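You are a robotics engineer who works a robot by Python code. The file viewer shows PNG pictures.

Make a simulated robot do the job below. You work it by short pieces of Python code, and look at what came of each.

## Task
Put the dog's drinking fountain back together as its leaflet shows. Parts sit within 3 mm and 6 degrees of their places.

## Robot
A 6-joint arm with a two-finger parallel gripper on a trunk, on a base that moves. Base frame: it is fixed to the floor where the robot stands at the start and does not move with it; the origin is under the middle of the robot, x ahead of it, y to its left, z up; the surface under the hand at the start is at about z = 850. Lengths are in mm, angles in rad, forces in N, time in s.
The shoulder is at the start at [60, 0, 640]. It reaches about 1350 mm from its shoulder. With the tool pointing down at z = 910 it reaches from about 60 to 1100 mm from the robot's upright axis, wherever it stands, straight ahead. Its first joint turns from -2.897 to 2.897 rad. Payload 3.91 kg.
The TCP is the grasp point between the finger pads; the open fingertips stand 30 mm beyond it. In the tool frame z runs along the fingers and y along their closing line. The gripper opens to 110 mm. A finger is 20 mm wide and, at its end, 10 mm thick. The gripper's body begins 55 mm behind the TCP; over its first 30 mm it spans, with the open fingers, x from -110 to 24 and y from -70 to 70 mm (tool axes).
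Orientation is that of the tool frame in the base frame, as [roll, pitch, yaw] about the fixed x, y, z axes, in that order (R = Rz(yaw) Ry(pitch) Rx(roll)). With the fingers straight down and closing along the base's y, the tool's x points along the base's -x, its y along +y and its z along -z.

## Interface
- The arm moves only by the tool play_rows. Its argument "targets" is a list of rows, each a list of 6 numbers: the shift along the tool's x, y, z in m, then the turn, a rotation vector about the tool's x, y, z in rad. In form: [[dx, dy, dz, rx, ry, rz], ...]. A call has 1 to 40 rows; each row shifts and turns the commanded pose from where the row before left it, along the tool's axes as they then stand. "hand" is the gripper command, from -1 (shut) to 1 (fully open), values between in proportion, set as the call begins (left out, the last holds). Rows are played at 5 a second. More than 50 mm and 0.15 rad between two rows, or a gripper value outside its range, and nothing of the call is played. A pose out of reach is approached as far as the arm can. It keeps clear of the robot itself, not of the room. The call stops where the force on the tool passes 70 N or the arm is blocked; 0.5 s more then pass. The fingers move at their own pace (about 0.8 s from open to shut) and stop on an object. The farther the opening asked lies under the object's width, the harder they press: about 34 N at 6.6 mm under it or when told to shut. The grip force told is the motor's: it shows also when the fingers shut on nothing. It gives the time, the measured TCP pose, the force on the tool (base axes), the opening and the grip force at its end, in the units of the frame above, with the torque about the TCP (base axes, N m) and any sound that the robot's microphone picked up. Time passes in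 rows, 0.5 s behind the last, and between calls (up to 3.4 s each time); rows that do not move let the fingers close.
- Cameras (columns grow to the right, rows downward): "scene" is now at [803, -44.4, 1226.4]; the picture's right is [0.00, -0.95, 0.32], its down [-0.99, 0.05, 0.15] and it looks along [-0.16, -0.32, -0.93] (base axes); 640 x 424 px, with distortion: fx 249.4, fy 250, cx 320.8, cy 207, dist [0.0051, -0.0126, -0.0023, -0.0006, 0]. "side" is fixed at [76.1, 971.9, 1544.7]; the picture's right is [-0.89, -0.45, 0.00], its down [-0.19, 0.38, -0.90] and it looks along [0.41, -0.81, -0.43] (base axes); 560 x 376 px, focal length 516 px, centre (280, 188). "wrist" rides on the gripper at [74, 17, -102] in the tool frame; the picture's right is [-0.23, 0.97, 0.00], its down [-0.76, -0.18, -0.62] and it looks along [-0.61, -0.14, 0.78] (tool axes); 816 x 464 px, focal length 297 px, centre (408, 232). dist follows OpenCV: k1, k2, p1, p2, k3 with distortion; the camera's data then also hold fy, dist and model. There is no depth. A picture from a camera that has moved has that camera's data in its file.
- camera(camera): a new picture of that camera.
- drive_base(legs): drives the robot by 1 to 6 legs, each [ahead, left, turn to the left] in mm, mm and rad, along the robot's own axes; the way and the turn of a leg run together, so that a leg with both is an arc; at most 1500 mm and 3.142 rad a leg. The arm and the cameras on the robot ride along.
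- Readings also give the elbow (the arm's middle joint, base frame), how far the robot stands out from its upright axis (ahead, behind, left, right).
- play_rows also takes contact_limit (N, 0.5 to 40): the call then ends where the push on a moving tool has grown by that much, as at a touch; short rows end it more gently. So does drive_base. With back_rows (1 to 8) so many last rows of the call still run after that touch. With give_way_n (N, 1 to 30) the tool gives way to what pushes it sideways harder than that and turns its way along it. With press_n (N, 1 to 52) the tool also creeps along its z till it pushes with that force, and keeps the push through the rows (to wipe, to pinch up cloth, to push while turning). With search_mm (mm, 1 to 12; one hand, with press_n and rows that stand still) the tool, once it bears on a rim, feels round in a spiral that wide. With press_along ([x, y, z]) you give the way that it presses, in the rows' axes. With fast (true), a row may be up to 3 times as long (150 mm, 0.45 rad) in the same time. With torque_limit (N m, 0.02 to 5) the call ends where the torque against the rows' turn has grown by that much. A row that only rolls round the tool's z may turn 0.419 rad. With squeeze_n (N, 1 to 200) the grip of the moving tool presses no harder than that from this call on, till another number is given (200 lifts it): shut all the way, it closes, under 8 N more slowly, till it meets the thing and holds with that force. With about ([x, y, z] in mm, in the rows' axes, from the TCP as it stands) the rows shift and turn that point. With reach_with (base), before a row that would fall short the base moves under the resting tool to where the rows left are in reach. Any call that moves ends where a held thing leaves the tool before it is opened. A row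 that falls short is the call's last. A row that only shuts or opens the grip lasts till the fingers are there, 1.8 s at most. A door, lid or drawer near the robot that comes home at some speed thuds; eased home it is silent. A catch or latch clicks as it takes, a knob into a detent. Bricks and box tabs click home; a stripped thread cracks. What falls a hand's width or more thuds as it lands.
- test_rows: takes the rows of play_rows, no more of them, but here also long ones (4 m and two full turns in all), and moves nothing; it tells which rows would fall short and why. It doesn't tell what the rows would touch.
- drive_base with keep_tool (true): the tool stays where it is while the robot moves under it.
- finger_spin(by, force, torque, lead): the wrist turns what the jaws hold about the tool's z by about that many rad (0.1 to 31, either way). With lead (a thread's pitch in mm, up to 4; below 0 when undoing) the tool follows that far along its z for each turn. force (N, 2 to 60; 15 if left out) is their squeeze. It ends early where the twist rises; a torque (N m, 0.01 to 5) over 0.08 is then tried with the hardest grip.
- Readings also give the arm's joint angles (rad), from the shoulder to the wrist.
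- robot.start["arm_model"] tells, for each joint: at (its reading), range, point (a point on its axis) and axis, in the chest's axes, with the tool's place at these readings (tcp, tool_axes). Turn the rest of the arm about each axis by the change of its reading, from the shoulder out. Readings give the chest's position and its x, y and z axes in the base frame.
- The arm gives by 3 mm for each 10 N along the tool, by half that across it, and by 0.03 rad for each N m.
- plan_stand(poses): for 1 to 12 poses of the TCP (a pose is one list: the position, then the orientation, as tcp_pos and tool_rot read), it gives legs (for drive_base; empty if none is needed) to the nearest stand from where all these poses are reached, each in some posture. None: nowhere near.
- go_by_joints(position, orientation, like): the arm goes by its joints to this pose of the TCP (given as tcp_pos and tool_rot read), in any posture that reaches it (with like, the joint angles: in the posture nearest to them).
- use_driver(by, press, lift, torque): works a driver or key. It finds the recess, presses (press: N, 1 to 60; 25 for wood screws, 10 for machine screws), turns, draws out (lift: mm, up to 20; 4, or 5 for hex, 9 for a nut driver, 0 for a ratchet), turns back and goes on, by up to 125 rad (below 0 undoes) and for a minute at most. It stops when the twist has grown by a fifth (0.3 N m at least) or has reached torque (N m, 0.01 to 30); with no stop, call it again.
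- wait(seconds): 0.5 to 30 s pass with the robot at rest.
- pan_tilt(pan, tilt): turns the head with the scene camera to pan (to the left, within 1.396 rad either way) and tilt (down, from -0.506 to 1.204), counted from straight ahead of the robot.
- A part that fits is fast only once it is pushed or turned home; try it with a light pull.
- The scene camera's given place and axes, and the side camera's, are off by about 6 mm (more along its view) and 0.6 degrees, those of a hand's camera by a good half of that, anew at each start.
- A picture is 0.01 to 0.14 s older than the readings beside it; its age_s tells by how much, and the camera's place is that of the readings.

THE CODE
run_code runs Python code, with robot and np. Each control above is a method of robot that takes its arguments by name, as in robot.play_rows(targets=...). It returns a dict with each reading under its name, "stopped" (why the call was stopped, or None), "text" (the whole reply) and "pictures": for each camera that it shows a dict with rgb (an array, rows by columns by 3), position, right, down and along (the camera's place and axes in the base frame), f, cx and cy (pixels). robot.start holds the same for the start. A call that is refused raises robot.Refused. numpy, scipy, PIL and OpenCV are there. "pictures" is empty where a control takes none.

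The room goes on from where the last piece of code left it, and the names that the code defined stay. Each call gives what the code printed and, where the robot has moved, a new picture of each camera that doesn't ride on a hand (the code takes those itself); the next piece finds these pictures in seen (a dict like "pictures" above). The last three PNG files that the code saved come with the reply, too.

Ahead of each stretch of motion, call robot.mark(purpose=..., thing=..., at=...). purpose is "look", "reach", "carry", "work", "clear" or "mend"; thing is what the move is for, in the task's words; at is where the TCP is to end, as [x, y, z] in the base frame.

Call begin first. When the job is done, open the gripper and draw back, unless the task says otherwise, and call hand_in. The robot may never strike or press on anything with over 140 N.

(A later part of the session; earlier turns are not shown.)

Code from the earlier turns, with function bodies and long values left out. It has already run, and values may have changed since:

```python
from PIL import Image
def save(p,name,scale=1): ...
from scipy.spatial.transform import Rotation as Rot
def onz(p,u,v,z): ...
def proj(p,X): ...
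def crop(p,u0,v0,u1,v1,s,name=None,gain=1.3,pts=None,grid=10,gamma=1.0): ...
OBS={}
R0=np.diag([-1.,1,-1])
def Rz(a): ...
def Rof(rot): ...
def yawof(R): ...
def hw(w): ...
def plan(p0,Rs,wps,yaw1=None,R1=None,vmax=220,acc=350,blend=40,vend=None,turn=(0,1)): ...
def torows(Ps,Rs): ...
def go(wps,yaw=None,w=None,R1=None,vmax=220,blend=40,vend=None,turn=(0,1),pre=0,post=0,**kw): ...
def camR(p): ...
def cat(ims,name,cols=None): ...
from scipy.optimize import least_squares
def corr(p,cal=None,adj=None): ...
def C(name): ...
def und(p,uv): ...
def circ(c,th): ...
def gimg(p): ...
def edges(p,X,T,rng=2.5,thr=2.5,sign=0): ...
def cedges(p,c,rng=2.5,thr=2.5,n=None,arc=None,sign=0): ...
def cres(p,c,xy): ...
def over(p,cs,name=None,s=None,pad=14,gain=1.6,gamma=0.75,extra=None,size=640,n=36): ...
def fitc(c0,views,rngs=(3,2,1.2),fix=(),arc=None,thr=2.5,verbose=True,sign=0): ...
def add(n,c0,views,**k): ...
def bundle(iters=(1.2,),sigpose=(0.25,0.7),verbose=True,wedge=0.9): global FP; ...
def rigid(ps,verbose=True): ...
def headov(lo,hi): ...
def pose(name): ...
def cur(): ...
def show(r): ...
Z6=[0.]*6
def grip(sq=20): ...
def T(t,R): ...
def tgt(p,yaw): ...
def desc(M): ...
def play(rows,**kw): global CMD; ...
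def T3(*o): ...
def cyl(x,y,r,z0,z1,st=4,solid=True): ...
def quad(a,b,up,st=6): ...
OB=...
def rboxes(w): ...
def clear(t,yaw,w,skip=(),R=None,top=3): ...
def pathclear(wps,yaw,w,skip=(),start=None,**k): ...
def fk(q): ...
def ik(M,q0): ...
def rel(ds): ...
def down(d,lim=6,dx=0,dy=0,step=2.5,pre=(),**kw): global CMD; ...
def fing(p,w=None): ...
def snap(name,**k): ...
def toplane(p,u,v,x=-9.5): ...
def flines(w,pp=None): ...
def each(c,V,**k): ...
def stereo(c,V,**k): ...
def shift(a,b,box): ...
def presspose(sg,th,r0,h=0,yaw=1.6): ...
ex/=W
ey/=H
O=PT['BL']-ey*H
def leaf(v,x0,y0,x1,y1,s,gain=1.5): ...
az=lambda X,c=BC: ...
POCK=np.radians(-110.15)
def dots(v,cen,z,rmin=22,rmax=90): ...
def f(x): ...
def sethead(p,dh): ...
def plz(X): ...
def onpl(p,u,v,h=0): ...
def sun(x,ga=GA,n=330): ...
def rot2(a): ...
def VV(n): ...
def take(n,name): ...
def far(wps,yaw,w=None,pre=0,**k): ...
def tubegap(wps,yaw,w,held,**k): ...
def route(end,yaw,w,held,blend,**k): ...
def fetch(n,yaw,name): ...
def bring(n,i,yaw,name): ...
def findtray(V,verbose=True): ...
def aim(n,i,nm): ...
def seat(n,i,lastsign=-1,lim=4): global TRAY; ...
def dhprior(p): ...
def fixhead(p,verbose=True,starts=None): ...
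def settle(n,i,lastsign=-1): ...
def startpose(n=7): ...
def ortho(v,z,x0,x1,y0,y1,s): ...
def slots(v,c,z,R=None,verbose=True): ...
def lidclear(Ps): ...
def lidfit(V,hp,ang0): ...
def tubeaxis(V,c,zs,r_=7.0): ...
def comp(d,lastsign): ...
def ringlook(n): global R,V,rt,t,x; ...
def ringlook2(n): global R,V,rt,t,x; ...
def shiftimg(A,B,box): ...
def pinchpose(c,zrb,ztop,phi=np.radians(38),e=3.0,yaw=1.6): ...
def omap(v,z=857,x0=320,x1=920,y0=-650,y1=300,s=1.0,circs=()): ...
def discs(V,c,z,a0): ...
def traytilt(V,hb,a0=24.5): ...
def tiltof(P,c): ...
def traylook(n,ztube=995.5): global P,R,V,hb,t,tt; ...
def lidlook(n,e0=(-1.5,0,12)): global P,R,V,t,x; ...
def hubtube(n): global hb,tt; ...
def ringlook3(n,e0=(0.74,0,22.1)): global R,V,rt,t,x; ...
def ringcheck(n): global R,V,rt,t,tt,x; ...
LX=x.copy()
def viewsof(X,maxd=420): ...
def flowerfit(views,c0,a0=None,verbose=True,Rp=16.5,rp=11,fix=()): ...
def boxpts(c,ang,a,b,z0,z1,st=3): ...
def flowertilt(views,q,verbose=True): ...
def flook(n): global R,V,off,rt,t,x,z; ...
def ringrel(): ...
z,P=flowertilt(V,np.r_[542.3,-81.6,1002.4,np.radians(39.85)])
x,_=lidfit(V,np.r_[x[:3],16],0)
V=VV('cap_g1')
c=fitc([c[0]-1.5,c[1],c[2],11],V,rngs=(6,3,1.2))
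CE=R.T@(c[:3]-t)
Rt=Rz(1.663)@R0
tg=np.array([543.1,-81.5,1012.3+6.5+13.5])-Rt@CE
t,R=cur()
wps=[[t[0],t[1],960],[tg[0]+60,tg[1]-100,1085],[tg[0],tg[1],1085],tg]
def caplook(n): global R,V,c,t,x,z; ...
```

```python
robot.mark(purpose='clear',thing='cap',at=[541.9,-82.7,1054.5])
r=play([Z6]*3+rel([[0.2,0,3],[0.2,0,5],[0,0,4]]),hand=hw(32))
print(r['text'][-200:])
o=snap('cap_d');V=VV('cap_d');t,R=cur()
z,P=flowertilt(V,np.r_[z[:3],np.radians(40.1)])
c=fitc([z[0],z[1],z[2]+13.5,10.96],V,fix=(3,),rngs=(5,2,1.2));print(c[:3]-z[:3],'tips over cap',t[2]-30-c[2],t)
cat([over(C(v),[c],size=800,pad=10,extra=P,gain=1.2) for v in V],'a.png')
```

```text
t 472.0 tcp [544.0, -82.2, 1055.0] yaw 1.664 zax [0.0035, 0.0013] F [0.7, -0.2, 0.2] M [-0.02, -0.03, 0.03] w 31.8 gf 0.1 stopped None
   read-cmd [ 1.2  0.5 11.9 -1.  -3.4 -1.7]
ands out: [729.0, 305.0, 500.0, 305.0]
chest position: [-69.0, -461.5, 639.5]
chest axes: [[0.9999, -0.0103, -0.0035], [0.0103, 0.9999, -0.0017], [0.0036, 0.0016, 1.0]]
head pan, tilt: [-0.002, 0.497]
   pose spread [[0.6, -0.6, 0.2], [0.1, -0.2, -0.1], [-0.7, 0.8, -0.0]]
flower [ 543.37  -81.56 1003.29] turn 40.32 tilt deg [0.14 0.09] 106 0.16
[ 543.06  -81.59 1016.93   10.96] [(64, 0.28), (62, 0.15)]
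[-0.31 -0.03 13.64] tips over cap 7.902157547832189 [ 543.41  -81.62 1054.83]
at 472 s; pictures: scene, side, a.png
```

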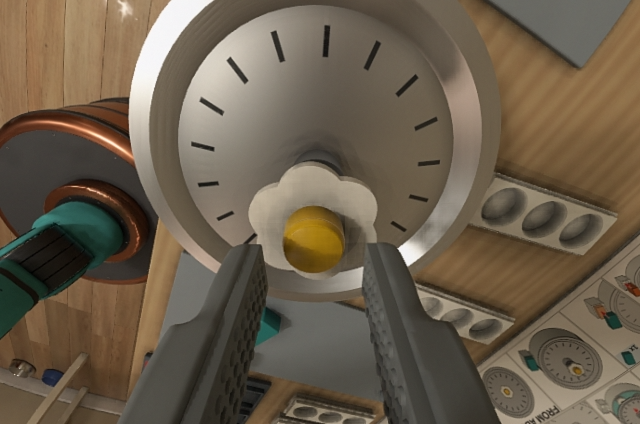

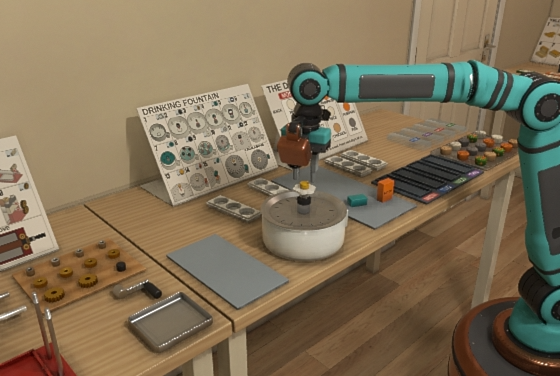

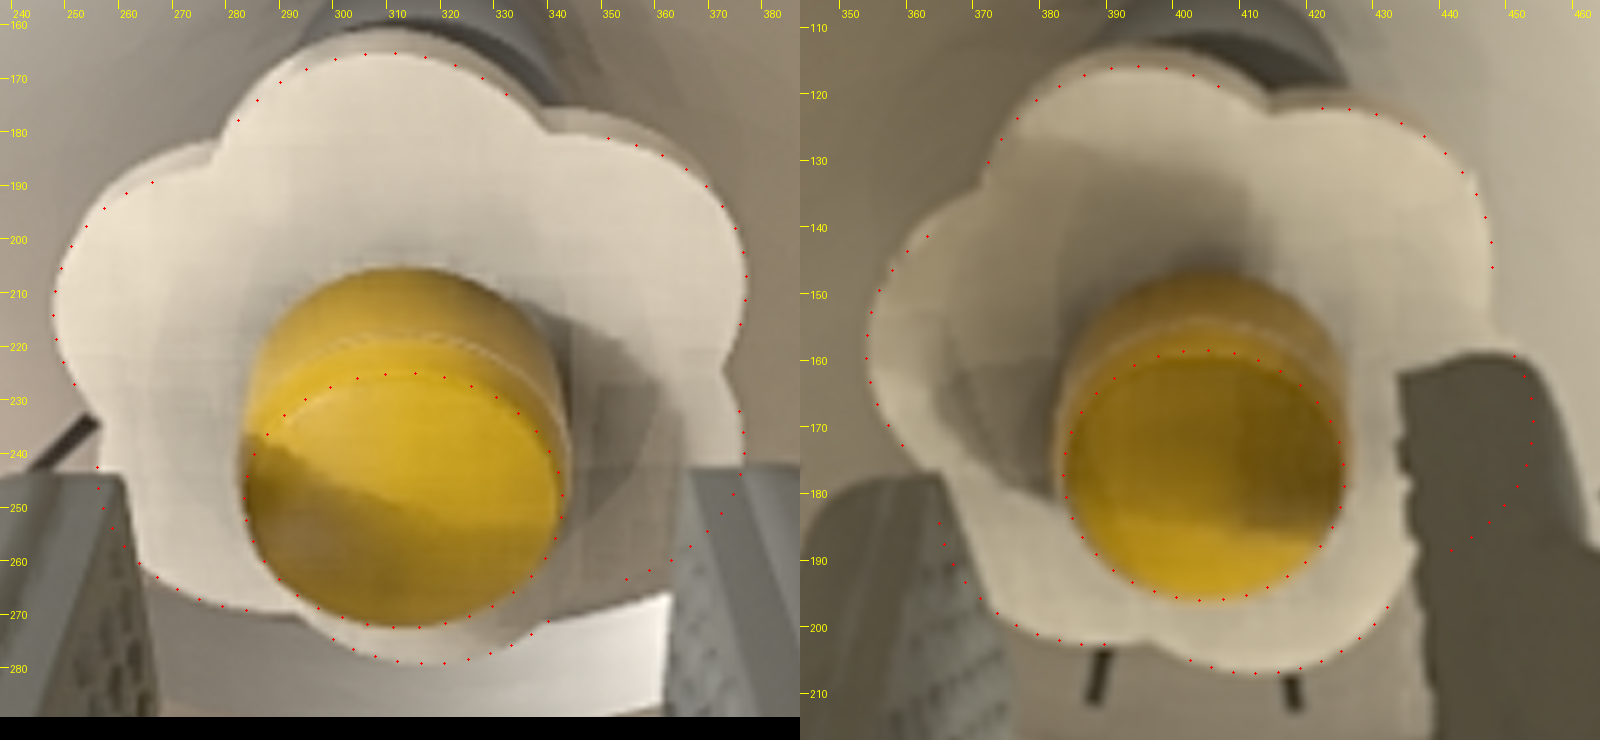

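```python
gap=t[2]-30-c[2];d=gap-1.5
robot.mark(purpose='work',thing='cap',at=[543.1,-81.6,1046.9])
r=play(rel([[-0.1,0,-d/5]]*5+[[0,0,-0.3]]*14+[[0,0,3]]*2),contact_limit=1.5,back_rows=2,hand=hw(5),squeeze_n=200)
o=snap('cap_e');V=VV('cap_e');t,R=cur()
z,P=flowertilt(V,np.r_[z[:3],np.radians(40.1)])
x,_=lidfit(V,np.r_[LX[:3],16],0);x,_=lidfit(V,np.r_[x[:3],16],0);print(z[:3]-x[:3])
```

```text
t 474.6 tcp [542.4, -82.5, 1053.7] yaw 1.663 zax [0.0023, 0.0032] F [-0.6, -0.3, 0.0] M [-0.03, 0.0, 0.0] w 6.1 gf 0.0 stopped None
    a touch in row 7; it went on from row 20
    heard: snap
   read-cmd [ 0.1  0.2 15.2 -2.2 -1.5 -2.7]
   pose spread [[0.2, -0.3, -0.5], [0.5, -0.2, 0.5], [-0.7, 0.5, -0.0]]
flower [ 542.96  -81.47 1002.15] turn 40.07 tilt deg [ 0.13 -0.04] 92 0.15
lid [543.33 -80.9  961.33] tilt deg [-0.03 -0.19] n 603 med 0.23403362215445234
lid [543.31 -80.91 961.33] tilt deg [-0.03 -0.2 ] n 603 med 0.24007638515230134
[-0.35 -0.56 40.82]
at 475 s; pictures: scene, side
```

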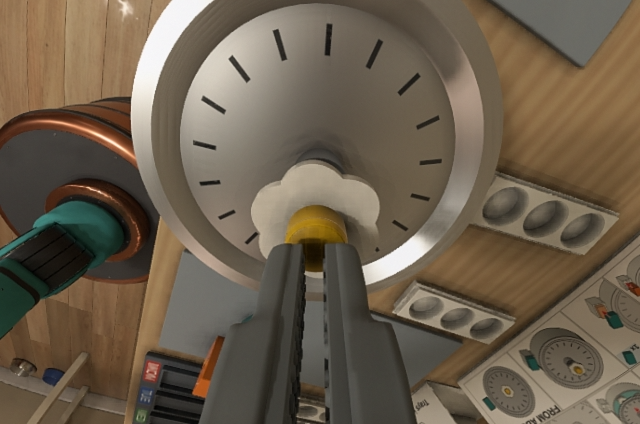

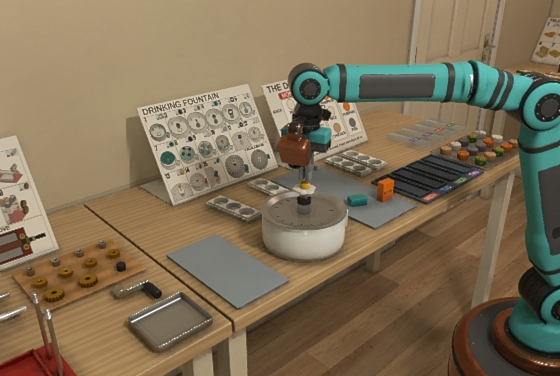

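```python
OB['tubeasm']=np.concatenate([OB['tubeasm'],cyl(543.1,-81.5,11.5,1003,1017)])
cat([Image.fromarray(np.clip(C(v)['rgb']*1.3,0,255).astype(np.uint8)).resize((800,int(800*C(v)['rgb'].shape[0]/C(v)['rgb'].shape[1])),Image.LANCZOS) for v in ['fl_g0_sc','fl_g0_wr','pump_h_sc','ring_g0_wr','sl_g0_wr','sl_h_wr']],'a.png',2)
pk=np.array([543+127*np.cos(POCK),-81.7+127*np.sin(POCK),899.5]);print(pk)
vp=viewsof(pk,330);print(vp)
```

```text
[ 499.25 -200.93  899.5 ]
[(120, 'k4_s_sc'), (122, 'k1_s_sc'), (129, 'w1_s_sc'), (129, 'w3_s_sc'), (138, 'w3_p2_sc'), (140, 'k4_p_sc'), (140, 'w1_p2_sc'), (141, 'w3_p_sc'), (143, 'w1_p_sc'), (144, 'k1_p_sc'), (163, 'imp_p4_sc'), (164, 'imp_p3_sc'), (175, 'imp_p_sc'), (176, 'pump_p_sc'), (184, 'pump_p3_wr'), (189, 'pump_p2_wr'), (191, 'k4_s_wr'), (195, 'imp_p5_wr'), (197, 'imp_r2_wr'), (198, 'imp_r_wr'), (203, 'tr_p3_sc'), (204, 'tr3_p6_sc'), (204, 'tu_p3_sc'), (204, 'tu_p4_sc'), (204, 'tu_p6_sc'), (204, 'tu_p8_sc'), (204, 'w3_s_wr'), (205, 'cov_p_sc'), (205, 'imp_p3_wr'), (205, 'tr2_g0_sc'), (206, 'k1_s_wr'), (206, 'tu_p5_sc'), (207, 'lid_p3_sc'), (208, 'imp_p4_wr'), (209, 'sl_p_sc'), (211, 'tu_p2_sc'), (211, 'tu_p7_sc'), (213, 'lid3_p6_sc'), (213, 'tr3_p5_sc'), (213, 'w1_s_wr'), (213, 'w3_p2_wr'), (214, 'k4_p_wr'), (214, 'lid2_g0_sc'), (215, 'pin1_sc'), (215, 'tu_p_sc'), (215, 'w3_p_wr'), (216, 'pin2_sc'), (217, 'pin0_sc'), (218, 'pin3_sc'), (222, 'cv_fix2_sc'), (222, 'rw0_sc'), (223, 'cv3_s_sc'), (223, 'imp_p_wr'), (223, 'pump_p_wr'), (223, 'ring_t3_sc'), (223, 'rw1_sc'), (224, 'rw2_sc'), (224, 'rw3_sc'), (224, 'tr3_p4_sc'), (224, 'w1_p2_wr'), (225, 'cv2_p_sc'), (225, 'cv3_p_sc'), (225, 'ring_p4_sc'), (226, 'cv_fix_sc'), (226, 'ring_t1_sc'), (227, 'lid_p2_sc'), (228, 'lid3_p3_sc'), (228, 'lid3_p5_sc'), (228, 'w1_p_wr'), (229, 'lid3_p4_sc'),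 (229, 'ring_t2_sc'), (230, 'k1_p_wr'), (231, 'pt2_sc'), (232, 'lid3_p2_sc'), (232, 'pt0_sc'), (232, 'pt1_sc'), (233, 'ring2_t_sc'), (234, 'ring2_s2_sc'), (234, 'tr3_p3_sc'), (235, 'ring2_s_sc'), (235, 'tr3_p2_sc'), (236, 'tr_p2_sc'), (240, 'w2_s_sc'), (244, 'ring_g0_wr'), (244, 'w4_s_sc'), (245, 'ring_p3_sc'), (246, 'ring2_d_sc'), (246, 'ring_p2_sc'), (247, 'ring2_p2_sc'), (247, 'tp_h_sc'), (247, 'w2_p_sc'), (248, 'k3_p_sc'), (250, 'lid_p_sc'), (250, 'w4_p2_sc'), (251, 'k2_p_sc'), (252, 'fl_e_sc'), (252, 'ring2_p_sc'), (253, 'w4_p_sc'), (254, 'cap_p3_sc'), (256, 'fl_d_sc'), (257, 'lid3_p_sc'), (258, 'cap_p2_sc'), (259, 'fl_p2_sc'), (260, 'tr_p_sc'), (261, 'cap_p_sc'), (261, 'rd1_sc'), (261, 'ring2_g0_sc'), (262, 'rd0_sc'), (263, 'cap_e_sc'), (264, 'cap_d_sc'), (264, 'ring_p_sc'), (264, 'tr2_up_sc'), (264, 'tr3_p_sc'), (266, 'fl_p_sc'), (266, 'pump_h_sc'), (271, 'fl_g1_wr'), (272, 'fl_g0_wr'), (299, 'cv2_h_sc'), (300, 'tr3_g0_wr'), (301, 'tr2_s_wr'), (301, 'up1_sc'), (304, 'sl_g0_wr'), (320, 'sl_h_wr'), (324, 'cap_g0_wr'), (325, 'cap_g1_wr')]
at 475 s; pictures: a.png
```

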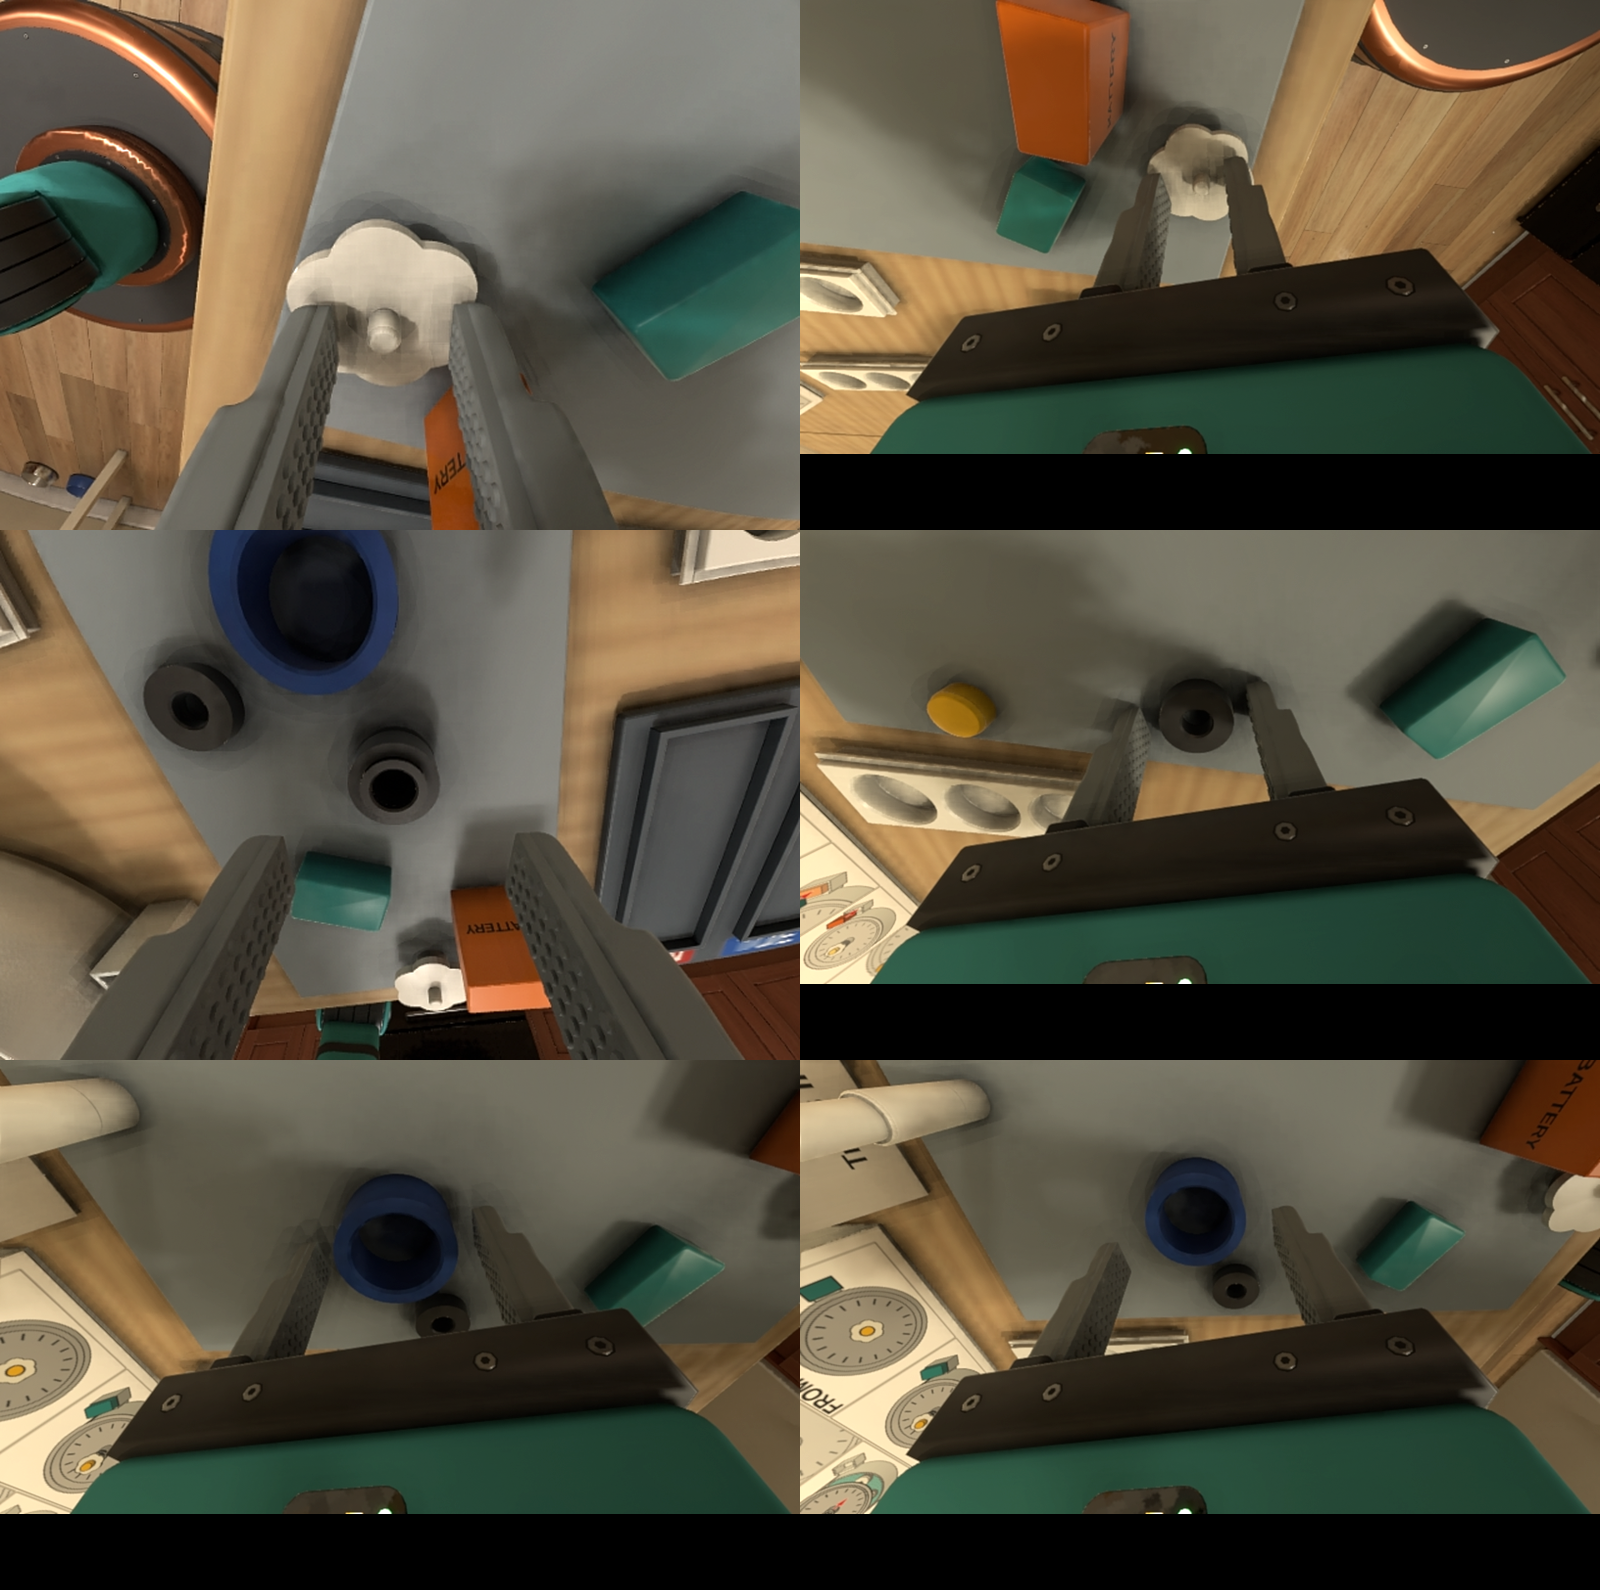

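```python
def boxc(c,ang,a,b,z):
    u=np.array([np.cos(ang),np.sin(ang)]);v=np.array([-u[1],u[0]])
    return np.array([[*(np.array(c[:2])+i*a/2*u+j*b/2*v),z] for i,j in((1,1),(-1,1),(-1,-1),(1,-1))])
def overp(v,P,pad=25,size=520,gain=1.4,gamma=0.8,show=True):
    p=C(v);pts=proj(p,P);lo=np.maximum(pts.min(0)-pad,0);hi=np.minimum(pts.max(0)+pad,p['rgb'].shape[1::-1]);s=size/max(hi-lo)
    return crop(p,lo[0],lo[1],hi[0],hi[1],s,None,gain,pts if show else None,20,gamma)
PP=np.concatenate([boxc(pk,POCK+np.pi/2,54.4,32,899.5),boxc(pk,POCK+np.pi/2,54.4,32,851)])
cat([overp(v,PP) for v in ['k4_s_sc','k1_s_sc','w1_p_sc','w3_p_sc','imp_p4_sc','pump_p_sc','pump_p3_wr','imp_p5_wr','k4_s_wr']],'a.png',3)
save(C('cap_g0_sc'),'b.png',1)
# leaflet views
def lfv(x,y):
    X=O+x*ex+y*ey;return viewsof(X,520)[:6]
print(lfv(300,250))
leaf('imp_g0_wr',0,0,420,330,2.5).save('b.png')
```

```text
[(253, 'imp_g0_wr'), (273, 'imp_h_wr'), (299, 'cov_g0_wr'), (318, 'tu_g0_wr'), (321, 'cov_h_wr'), (342, 'sl_g0_wr')]
at 475 s; pictures: a.png, b.png
```

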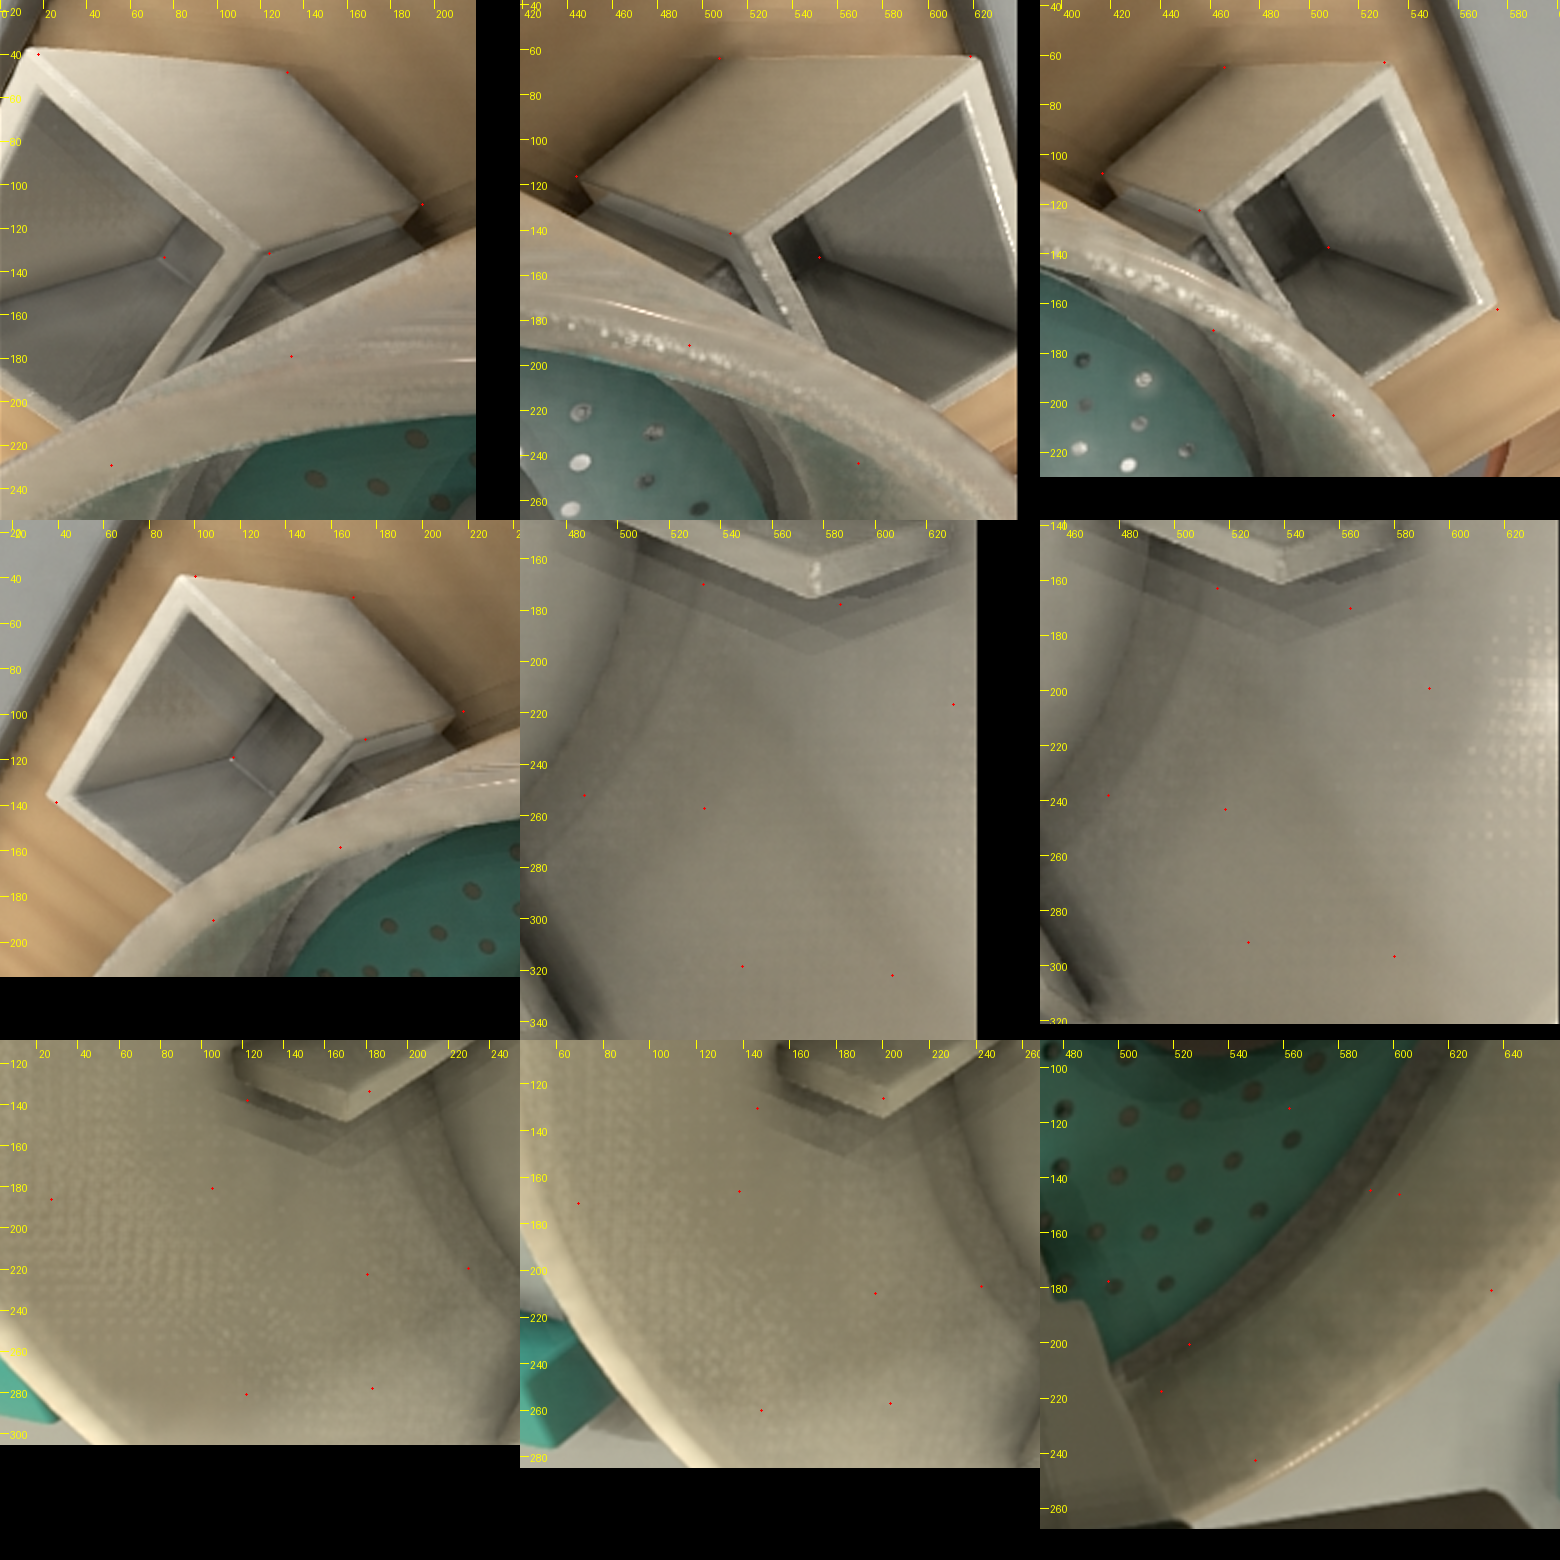

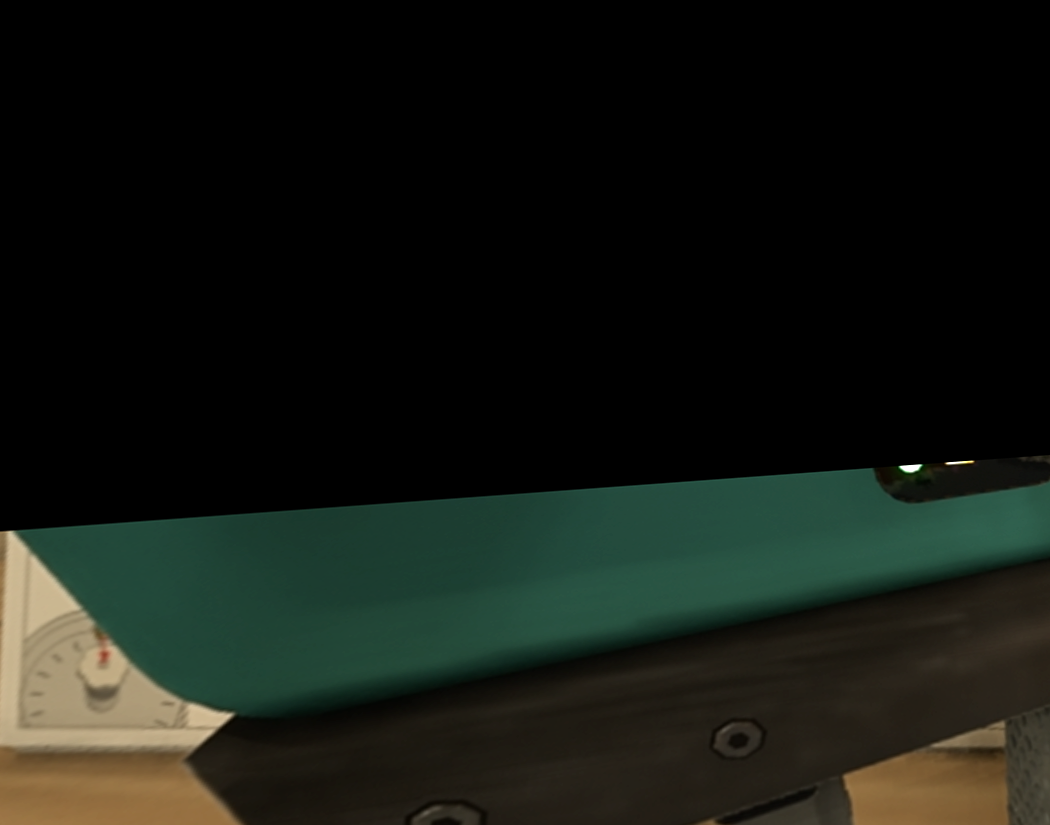

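```python
print(list(OBS.keys())[:30])
def res_at(k,X):
    p=C(k);d=X-np.array(p['position']);zz=d@np.array(p['along'])
    if zz<40 or zz/np.linalg.norm(d)<0.5: return None
    q=proj(p,np.array([X,X+ex*5,X+ey*5]));h,w=p['rgb'].shape[:2]
    if not(15<q[0,0]<w-15 and 15<q[0,1]<h-15): return None
    px=p['rgb'][int(q[0,1])-8:int(q[0,1])+8,int(q[0,0])-8:int(q[0,0])+8].reshape(-1,3).mean(0)
    return round(float(min(np.linalg.norm(q[1]-q[0]),np.linalg.norm(q[2]-q[0]))/5),2),round(float(px.min()))
for xx in (130,210,290,370):
    X=O+xx*ex+265*ey;o=[(res_at(k,X),k) for k in OBS if not k.endswith('_si')];o=sorted([a for a in o if a[0] and a[0][1]>70],reverse=True);print(xx,o[:6])
```

```text
['a_sc', 'b_sc', 'b_wr', 'b_si', 'c_sc', 'c_wr', 'c_si', 'pump_h_sc', 'pump_h_wr', 'pump_h_si', 'pump_g0_sc', 'pump_g0_wr', 'pump_p_sc', 'pump_p_wr', 'pump_p2_sc', 'pump_p2_wr', 'pump_p3_sc', 'pump_p3_wr', 'imp_h_sc', 'imp_h_wr', 'imp_g0_sc', 'imp_g0_wr', 'imp_p_sc', 'imp_p_wr', 'imp_p3_sc', 'imp_p3_wr', 'imp_p4_sc', 'imp_p4_wr', 'imp_p5_sc', 'imp_p5_wr']
130 [((0.91, 82), 'ring_g0_wr'), ((0.6, 95), 'pin2_sc'), ((0.6, 95), 'pin1_sc'), ((0.6, 95), 'pin0_sc'), ((0.6, 94), 'pin3_sc'), ((0.53, 72), 'b_wr')]
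210 [((1.16, 95), 'pump_h_wr'), ((1.12, 130), 'k2_s_wr'), ((1.03, 127), 'k2_p_wr'), ((1.03, 123), 'cap_g0_wr'), ((1.02, 128), 'cap_g1_wr'), ((0.86, 90), 'ring_p3_sc')]
290 [((0.98, 72), 'w2_h_wr'), ((0.76, 88), 'cv3_p_sc'), ((0.75, 80), 'cv_fix_sc'), ((0.67, 74), 'tr_p_sc'), ((0.56, 79), 'cv2_h_sc'), ((0.55, 86), 'b_wr')]
370 [((1.81, 82), 'sl_g0_wr'), ((1.56, 87), 'cov_g0_wr'), ((1.5, 78), 'sl_h_wr'), ((1.42, 76), 'tr3_g0_wr'), ((1.4, 80), 'tr2_s_wr'), ((1.29, 79), 'cov_h_wr')]
at 475 s; pictures: none, as the robot has not moved
```

```python
cat([leaf(v,70,200,420,305,4.5,1.3) for v in ['c_sc','cv3_p_sc','ring_p3_sc','k2_p_wr']],'a.png',1)
cat([leaf(v,70,200,420,305,4.5,1.3) for v in ['ring_g0_wr','pump_h_wr','sl_h_wr','tr3_g0_wr']],'b.png',1)
```

```text
at 475 s; pictures: a.png, b.png
```

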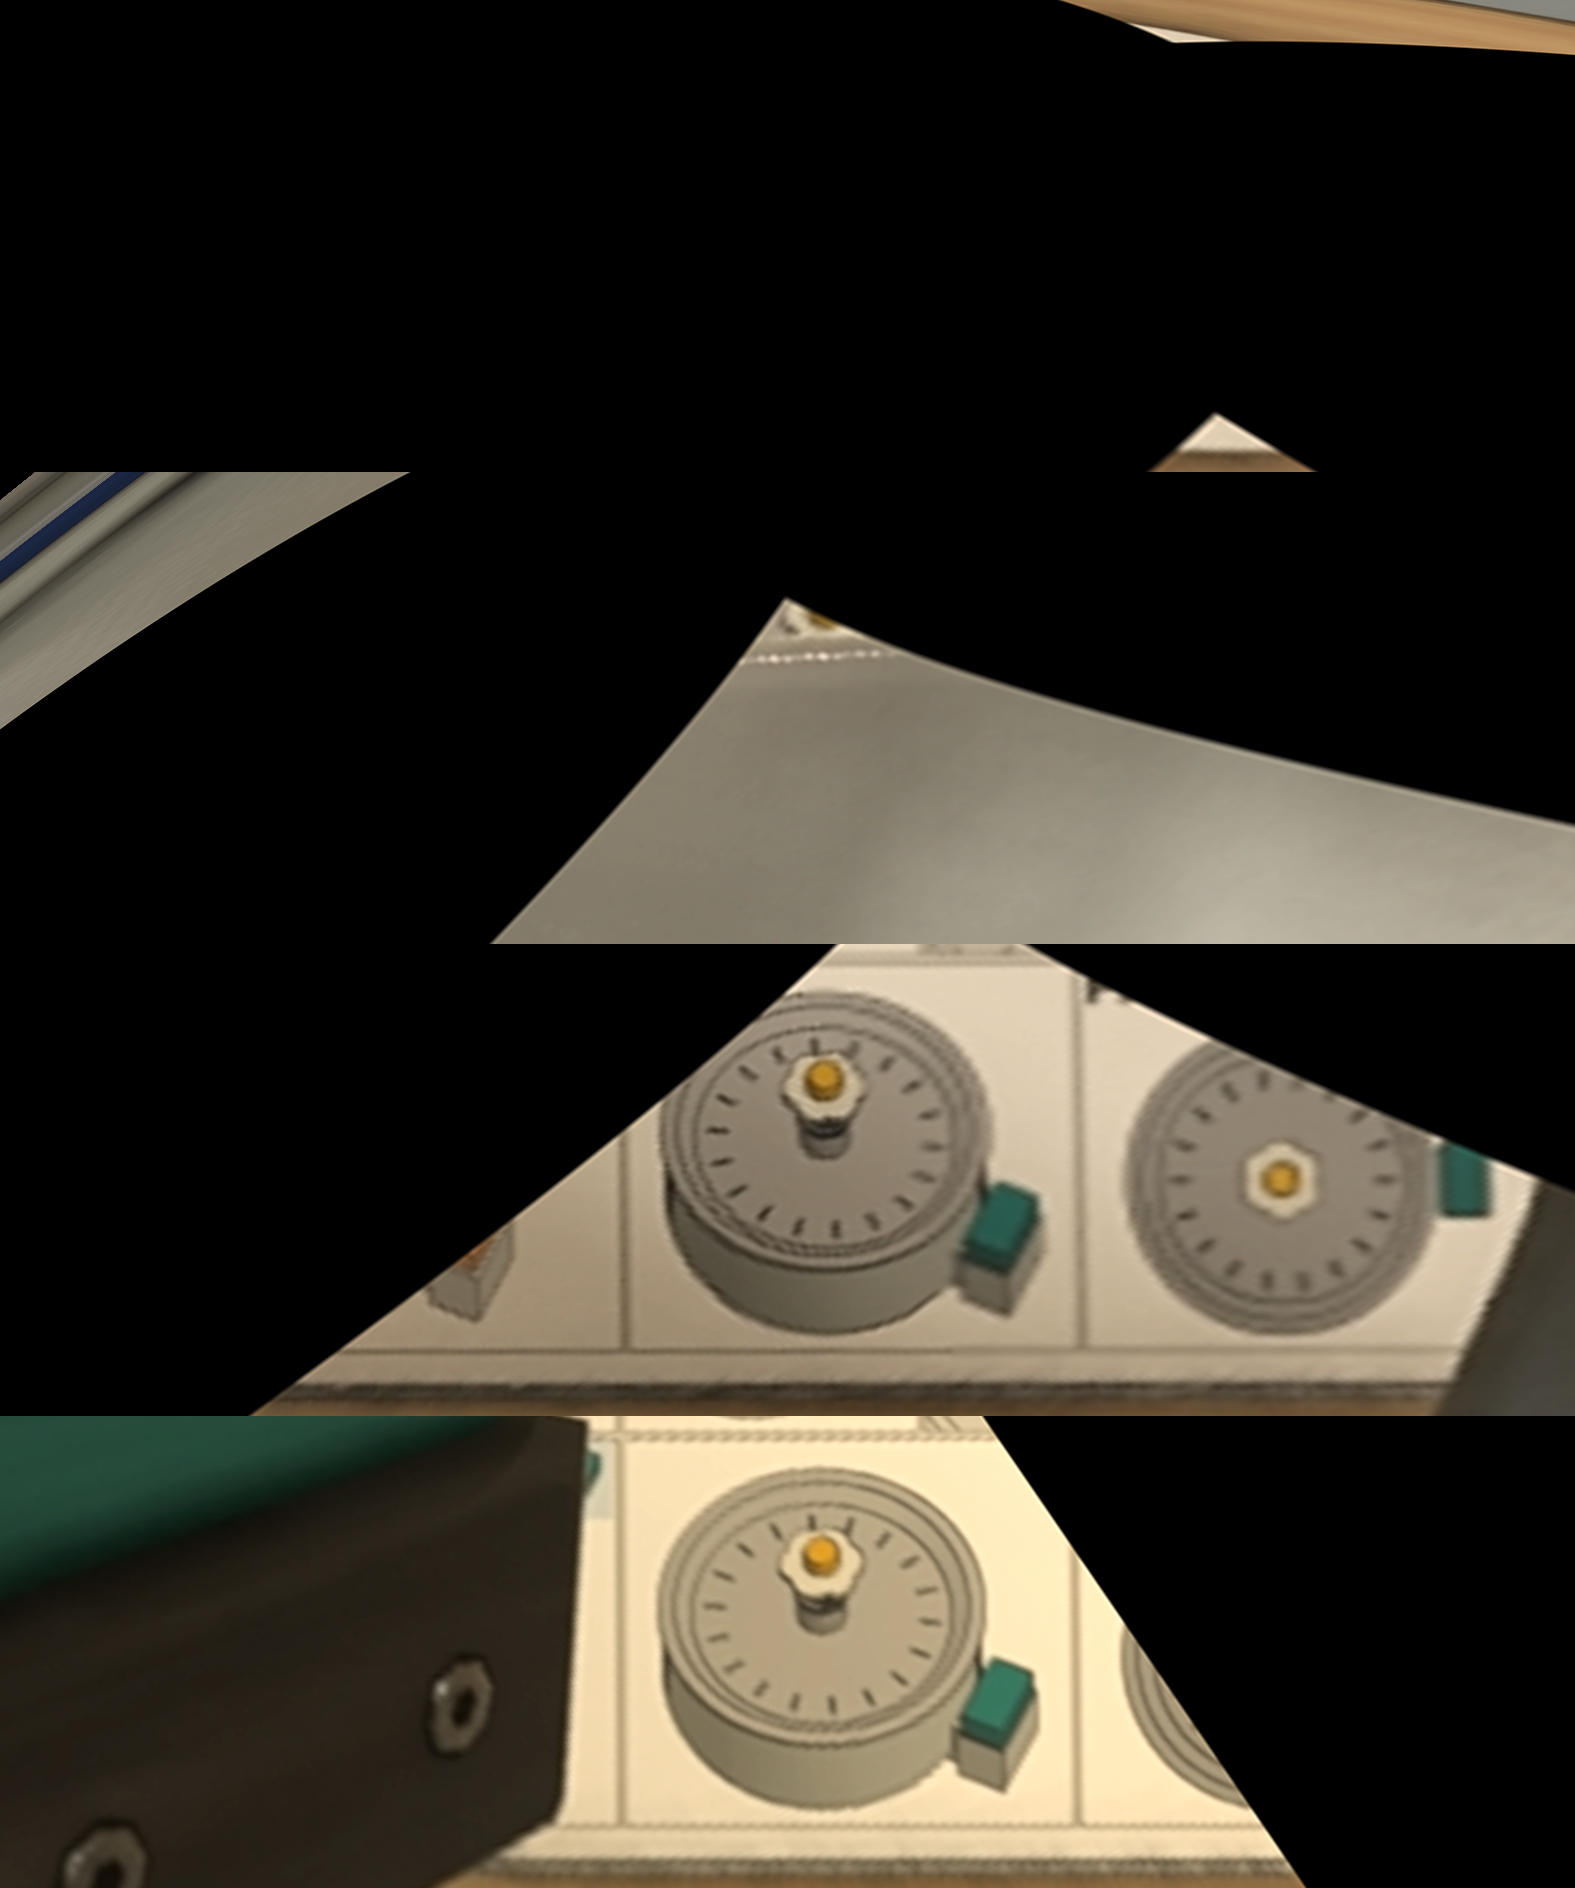

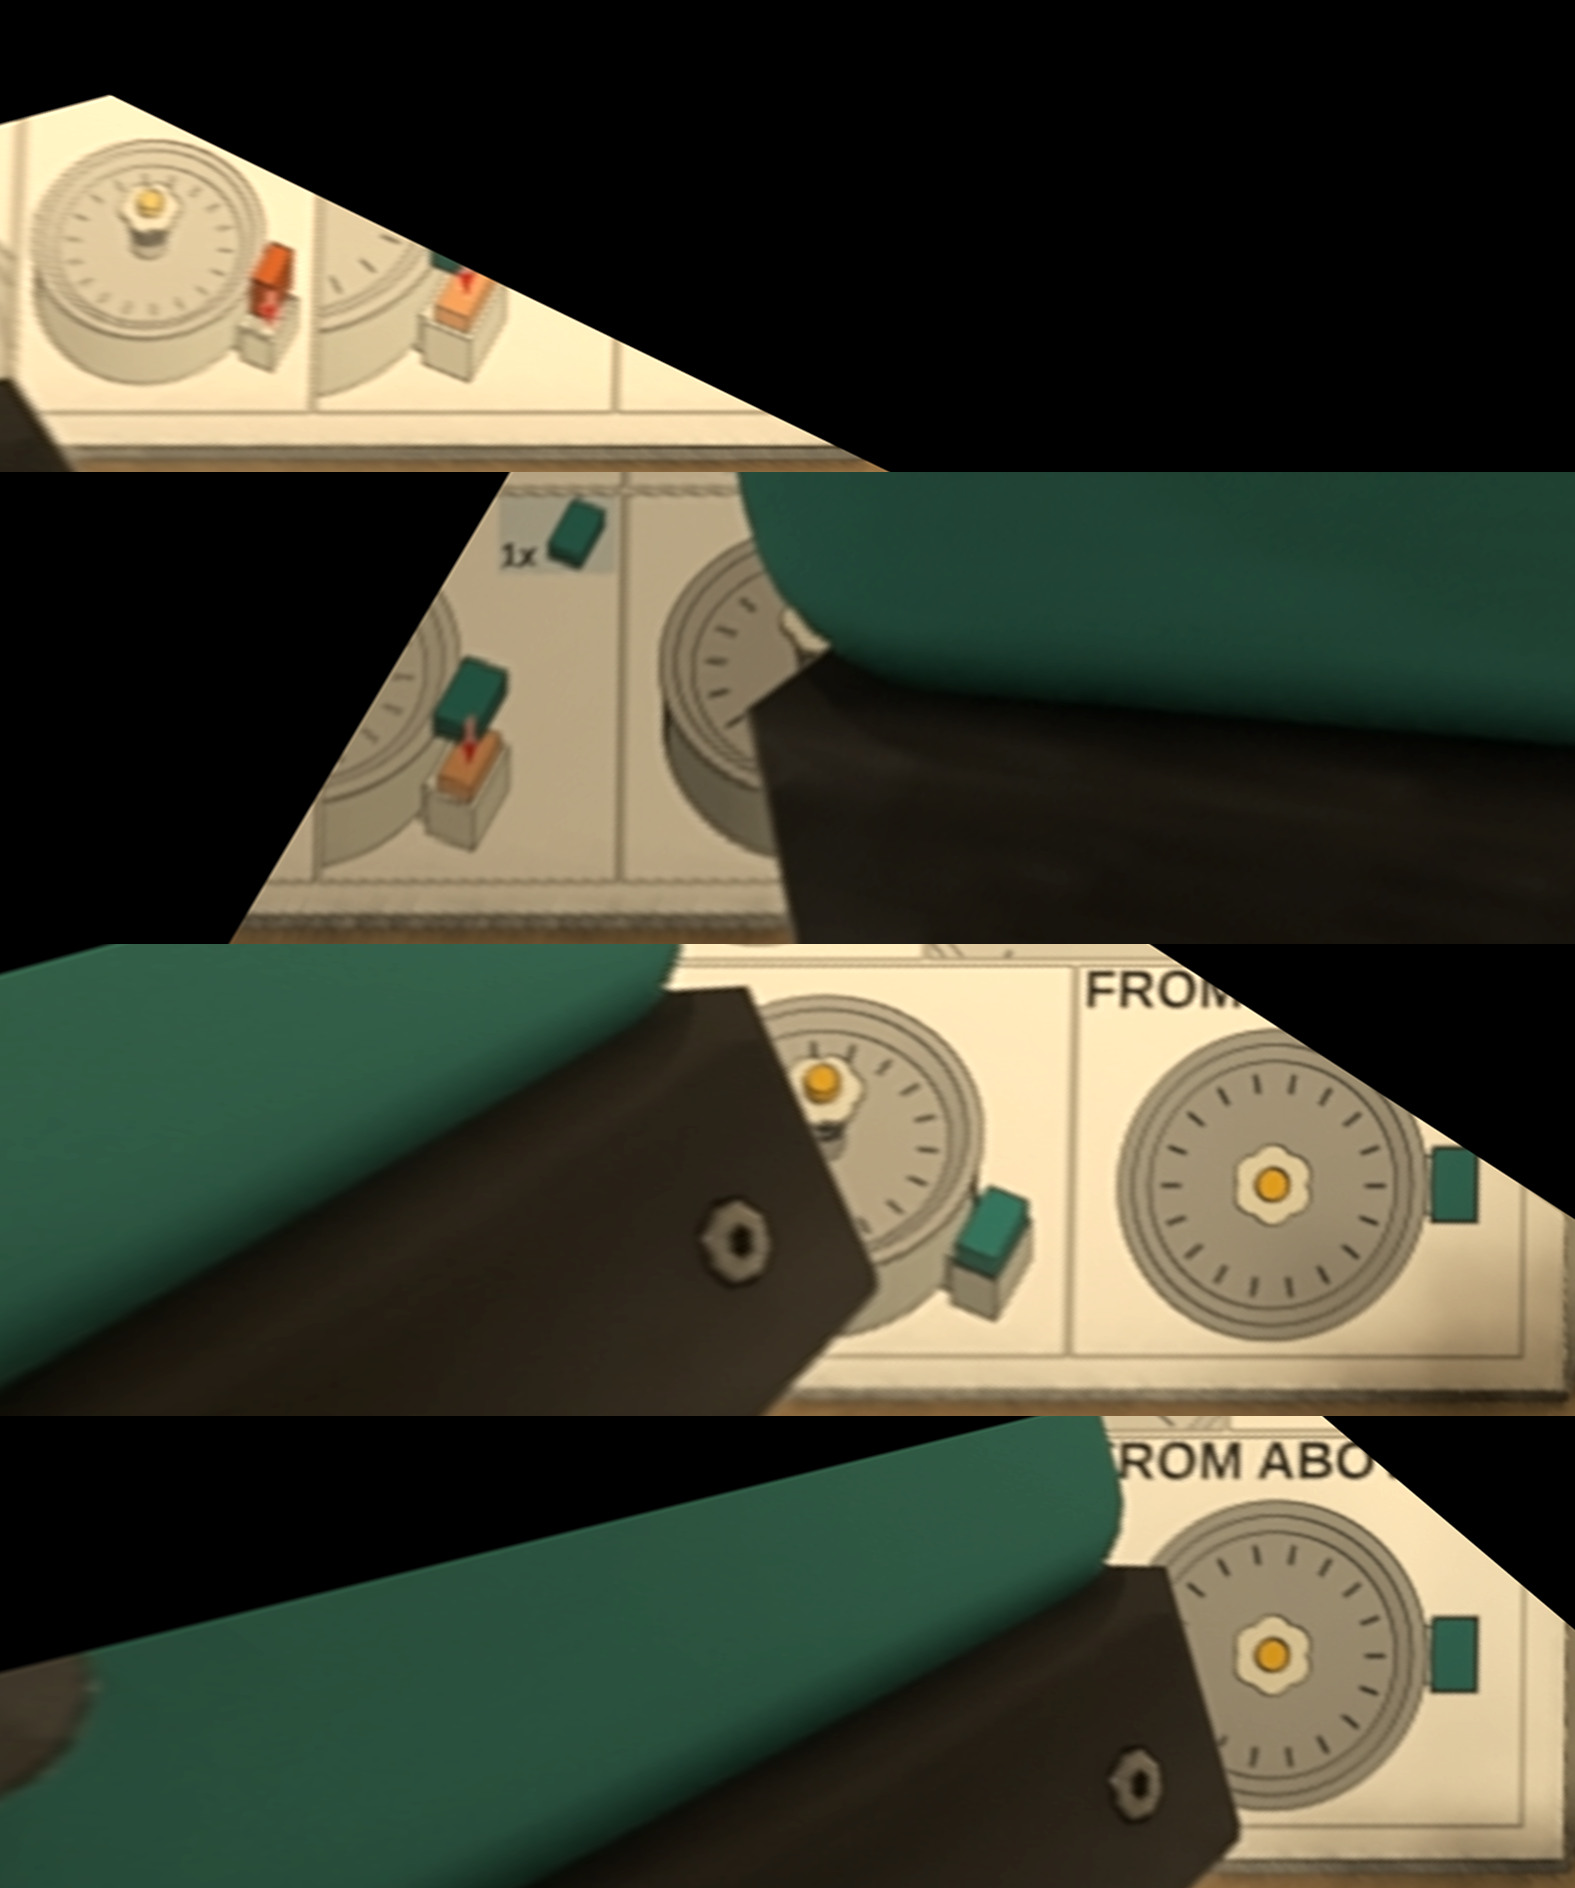

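```python
def boxedges(q,cam,parts='tvb',n=9,Rt=None):
    # q: cx,cy,ang,a,b,ztop,h[,rx,ry]
    u=np.array([np.cos(q[2]),np.sin(q[2]),0]);v=np.array([-u[1],u[0],0]);w=np.array([0,0,1.])
    if len(q)>7:
        M=Rot.from_rotvec([q[7],q[8],0]).as_matrix();u,v,w=M@u,M@v,M@w
    c=np.array([q[0],q[1],q[5]]);K=[c+i*q[3]/2*u+j*q[4]/2*v for i,j in((1,1),(-1,1),(-1,-1),(1,-1))];N=[v,-u,-v,u]
    E=[];s=np.linspace(0.12,0.88,n)[:,None]
    for k in range(4):
        A,B=K[k],K[(k+1)%4];E.append(('t',k,A+(B-A)*s,B-A));E.append(('b',k,A+(B-A)*s-w*q[6],B-A));E.append(('v',k,A-w*q[6]*s,w))
    vis=[(cam-K[k])@N[k]>3 for k in range(4)]
    return E,vis
def boxfit(q0,views,fix=(),parts='tvb',rngs=(4,2.5,1.5,1.2),thr=2.5,verbose=True,mask=None):
    q0=np.array(q0,float);q=q0.copy();fr=[i for i in range(len(q)) if i not in fix];ps=[C(v) for v in views]
    xs=np.array([1,1,.04,1,1,1,1,.04,.04])[:len(q)]
    def pts(q,p,sel=None):
        E,vis=boxedges(q,np.array(p['position']))
        if sel is None: sel=[i for i,(ty,k,_,_) in enumerate(E) if ty in parts and (ty=='t' or (ty=='b' and vis[k]) or (ty=='v' and (vis[k] or vis[k-1])))]
        X=np.concatenate([E[i][2] for i in sel]);Tn=np.concatenate([np.tile(E[i][3]/np.linalg.norm(E[i][3]),(len(E[i][2]),1)) for i in sel]);return X,Tn,sel
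    for rng in rngs:
        D=[]
        for p,vn in zip(ps,views):
            X,Tn,sel=pts(q,p);e,ok,b=edges(p,X,Tn,rng,thr)
            if mask: ok=ok&mask(p,X)
            D.append((sel,e,ok))
        def f(z):
            qq=q.copy();qq[fr]=z;o=[]
            for p,(sel,e,ok) in zip(ps,D):
                X,Tn,_=pts(qq,p,sel);uv=proj(p,X);tt=proj(p,X+0.3*Tn)-uv;tt/=np.linalg.norm(tt,axis=1,keepdims=True);d=e-uv;o.append((d[:,0]*tt[:,1]-d[:,1]*tt[:,0])[ok])
            return np.concatenate(o+[(z-q0[fr])/xs[fr]*0.05])
        so=least_squares(f,q[fr],loss='cauchy',f_scale=0.4,x_scale=xs[fr]);q[fr]=so.x
    if verbose: print('box c',q[:2],'ang %.2f'%np.degrees(q[2]),'a,b',q[3:5],'top,h',q[5:7],'tilt',np.degrees(q[7:]),len(so.fun),round(float(np.median(np.abs(so.fun))),2))
    return q,[pts(q,p)[0] for p in ps]
def showbox(views,PS,name='a.png',size=520,cols=3,pad=15,gain=1.4):
    cat([overp(v,P,pad,size,gain) for v,P in zip(views,PS)],name,cols)
vs=['fl_g0_wr','fl_g1_wr','pump_h_sc','sl_h_wr','fl_g0_sc']
qb,PS=boxfit([421,-393.4,np.radians(66),45,23,918,60],vs,rngs=(6,4,2.5,1.5,1.2))
showbox(vs,PS)
a=onz(C('ring_g0_wr'),(1566-800)*816/800,(676-530)*816/800,879);b=onz(C('ring_g0_wr'),(1438-800)*816/800,(757-530)*816/800,879);c_=onz(C('ring_g0_wr'),(1535-800)*816/800,(630-530)*816/800,879);print(a,b,c_)
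```

```text
box c [ 420.83 -395.22] ang 64.85 a,b [43.87 23.47] top,h [917.08  58.58] tilt [] 233 0.36
[ 453.7  -337.75  879.  ] [ 490.04 -303.33  879.  ] [ 474.15 -359.29  879.  ]
at 475 s; pictures: a.png
```

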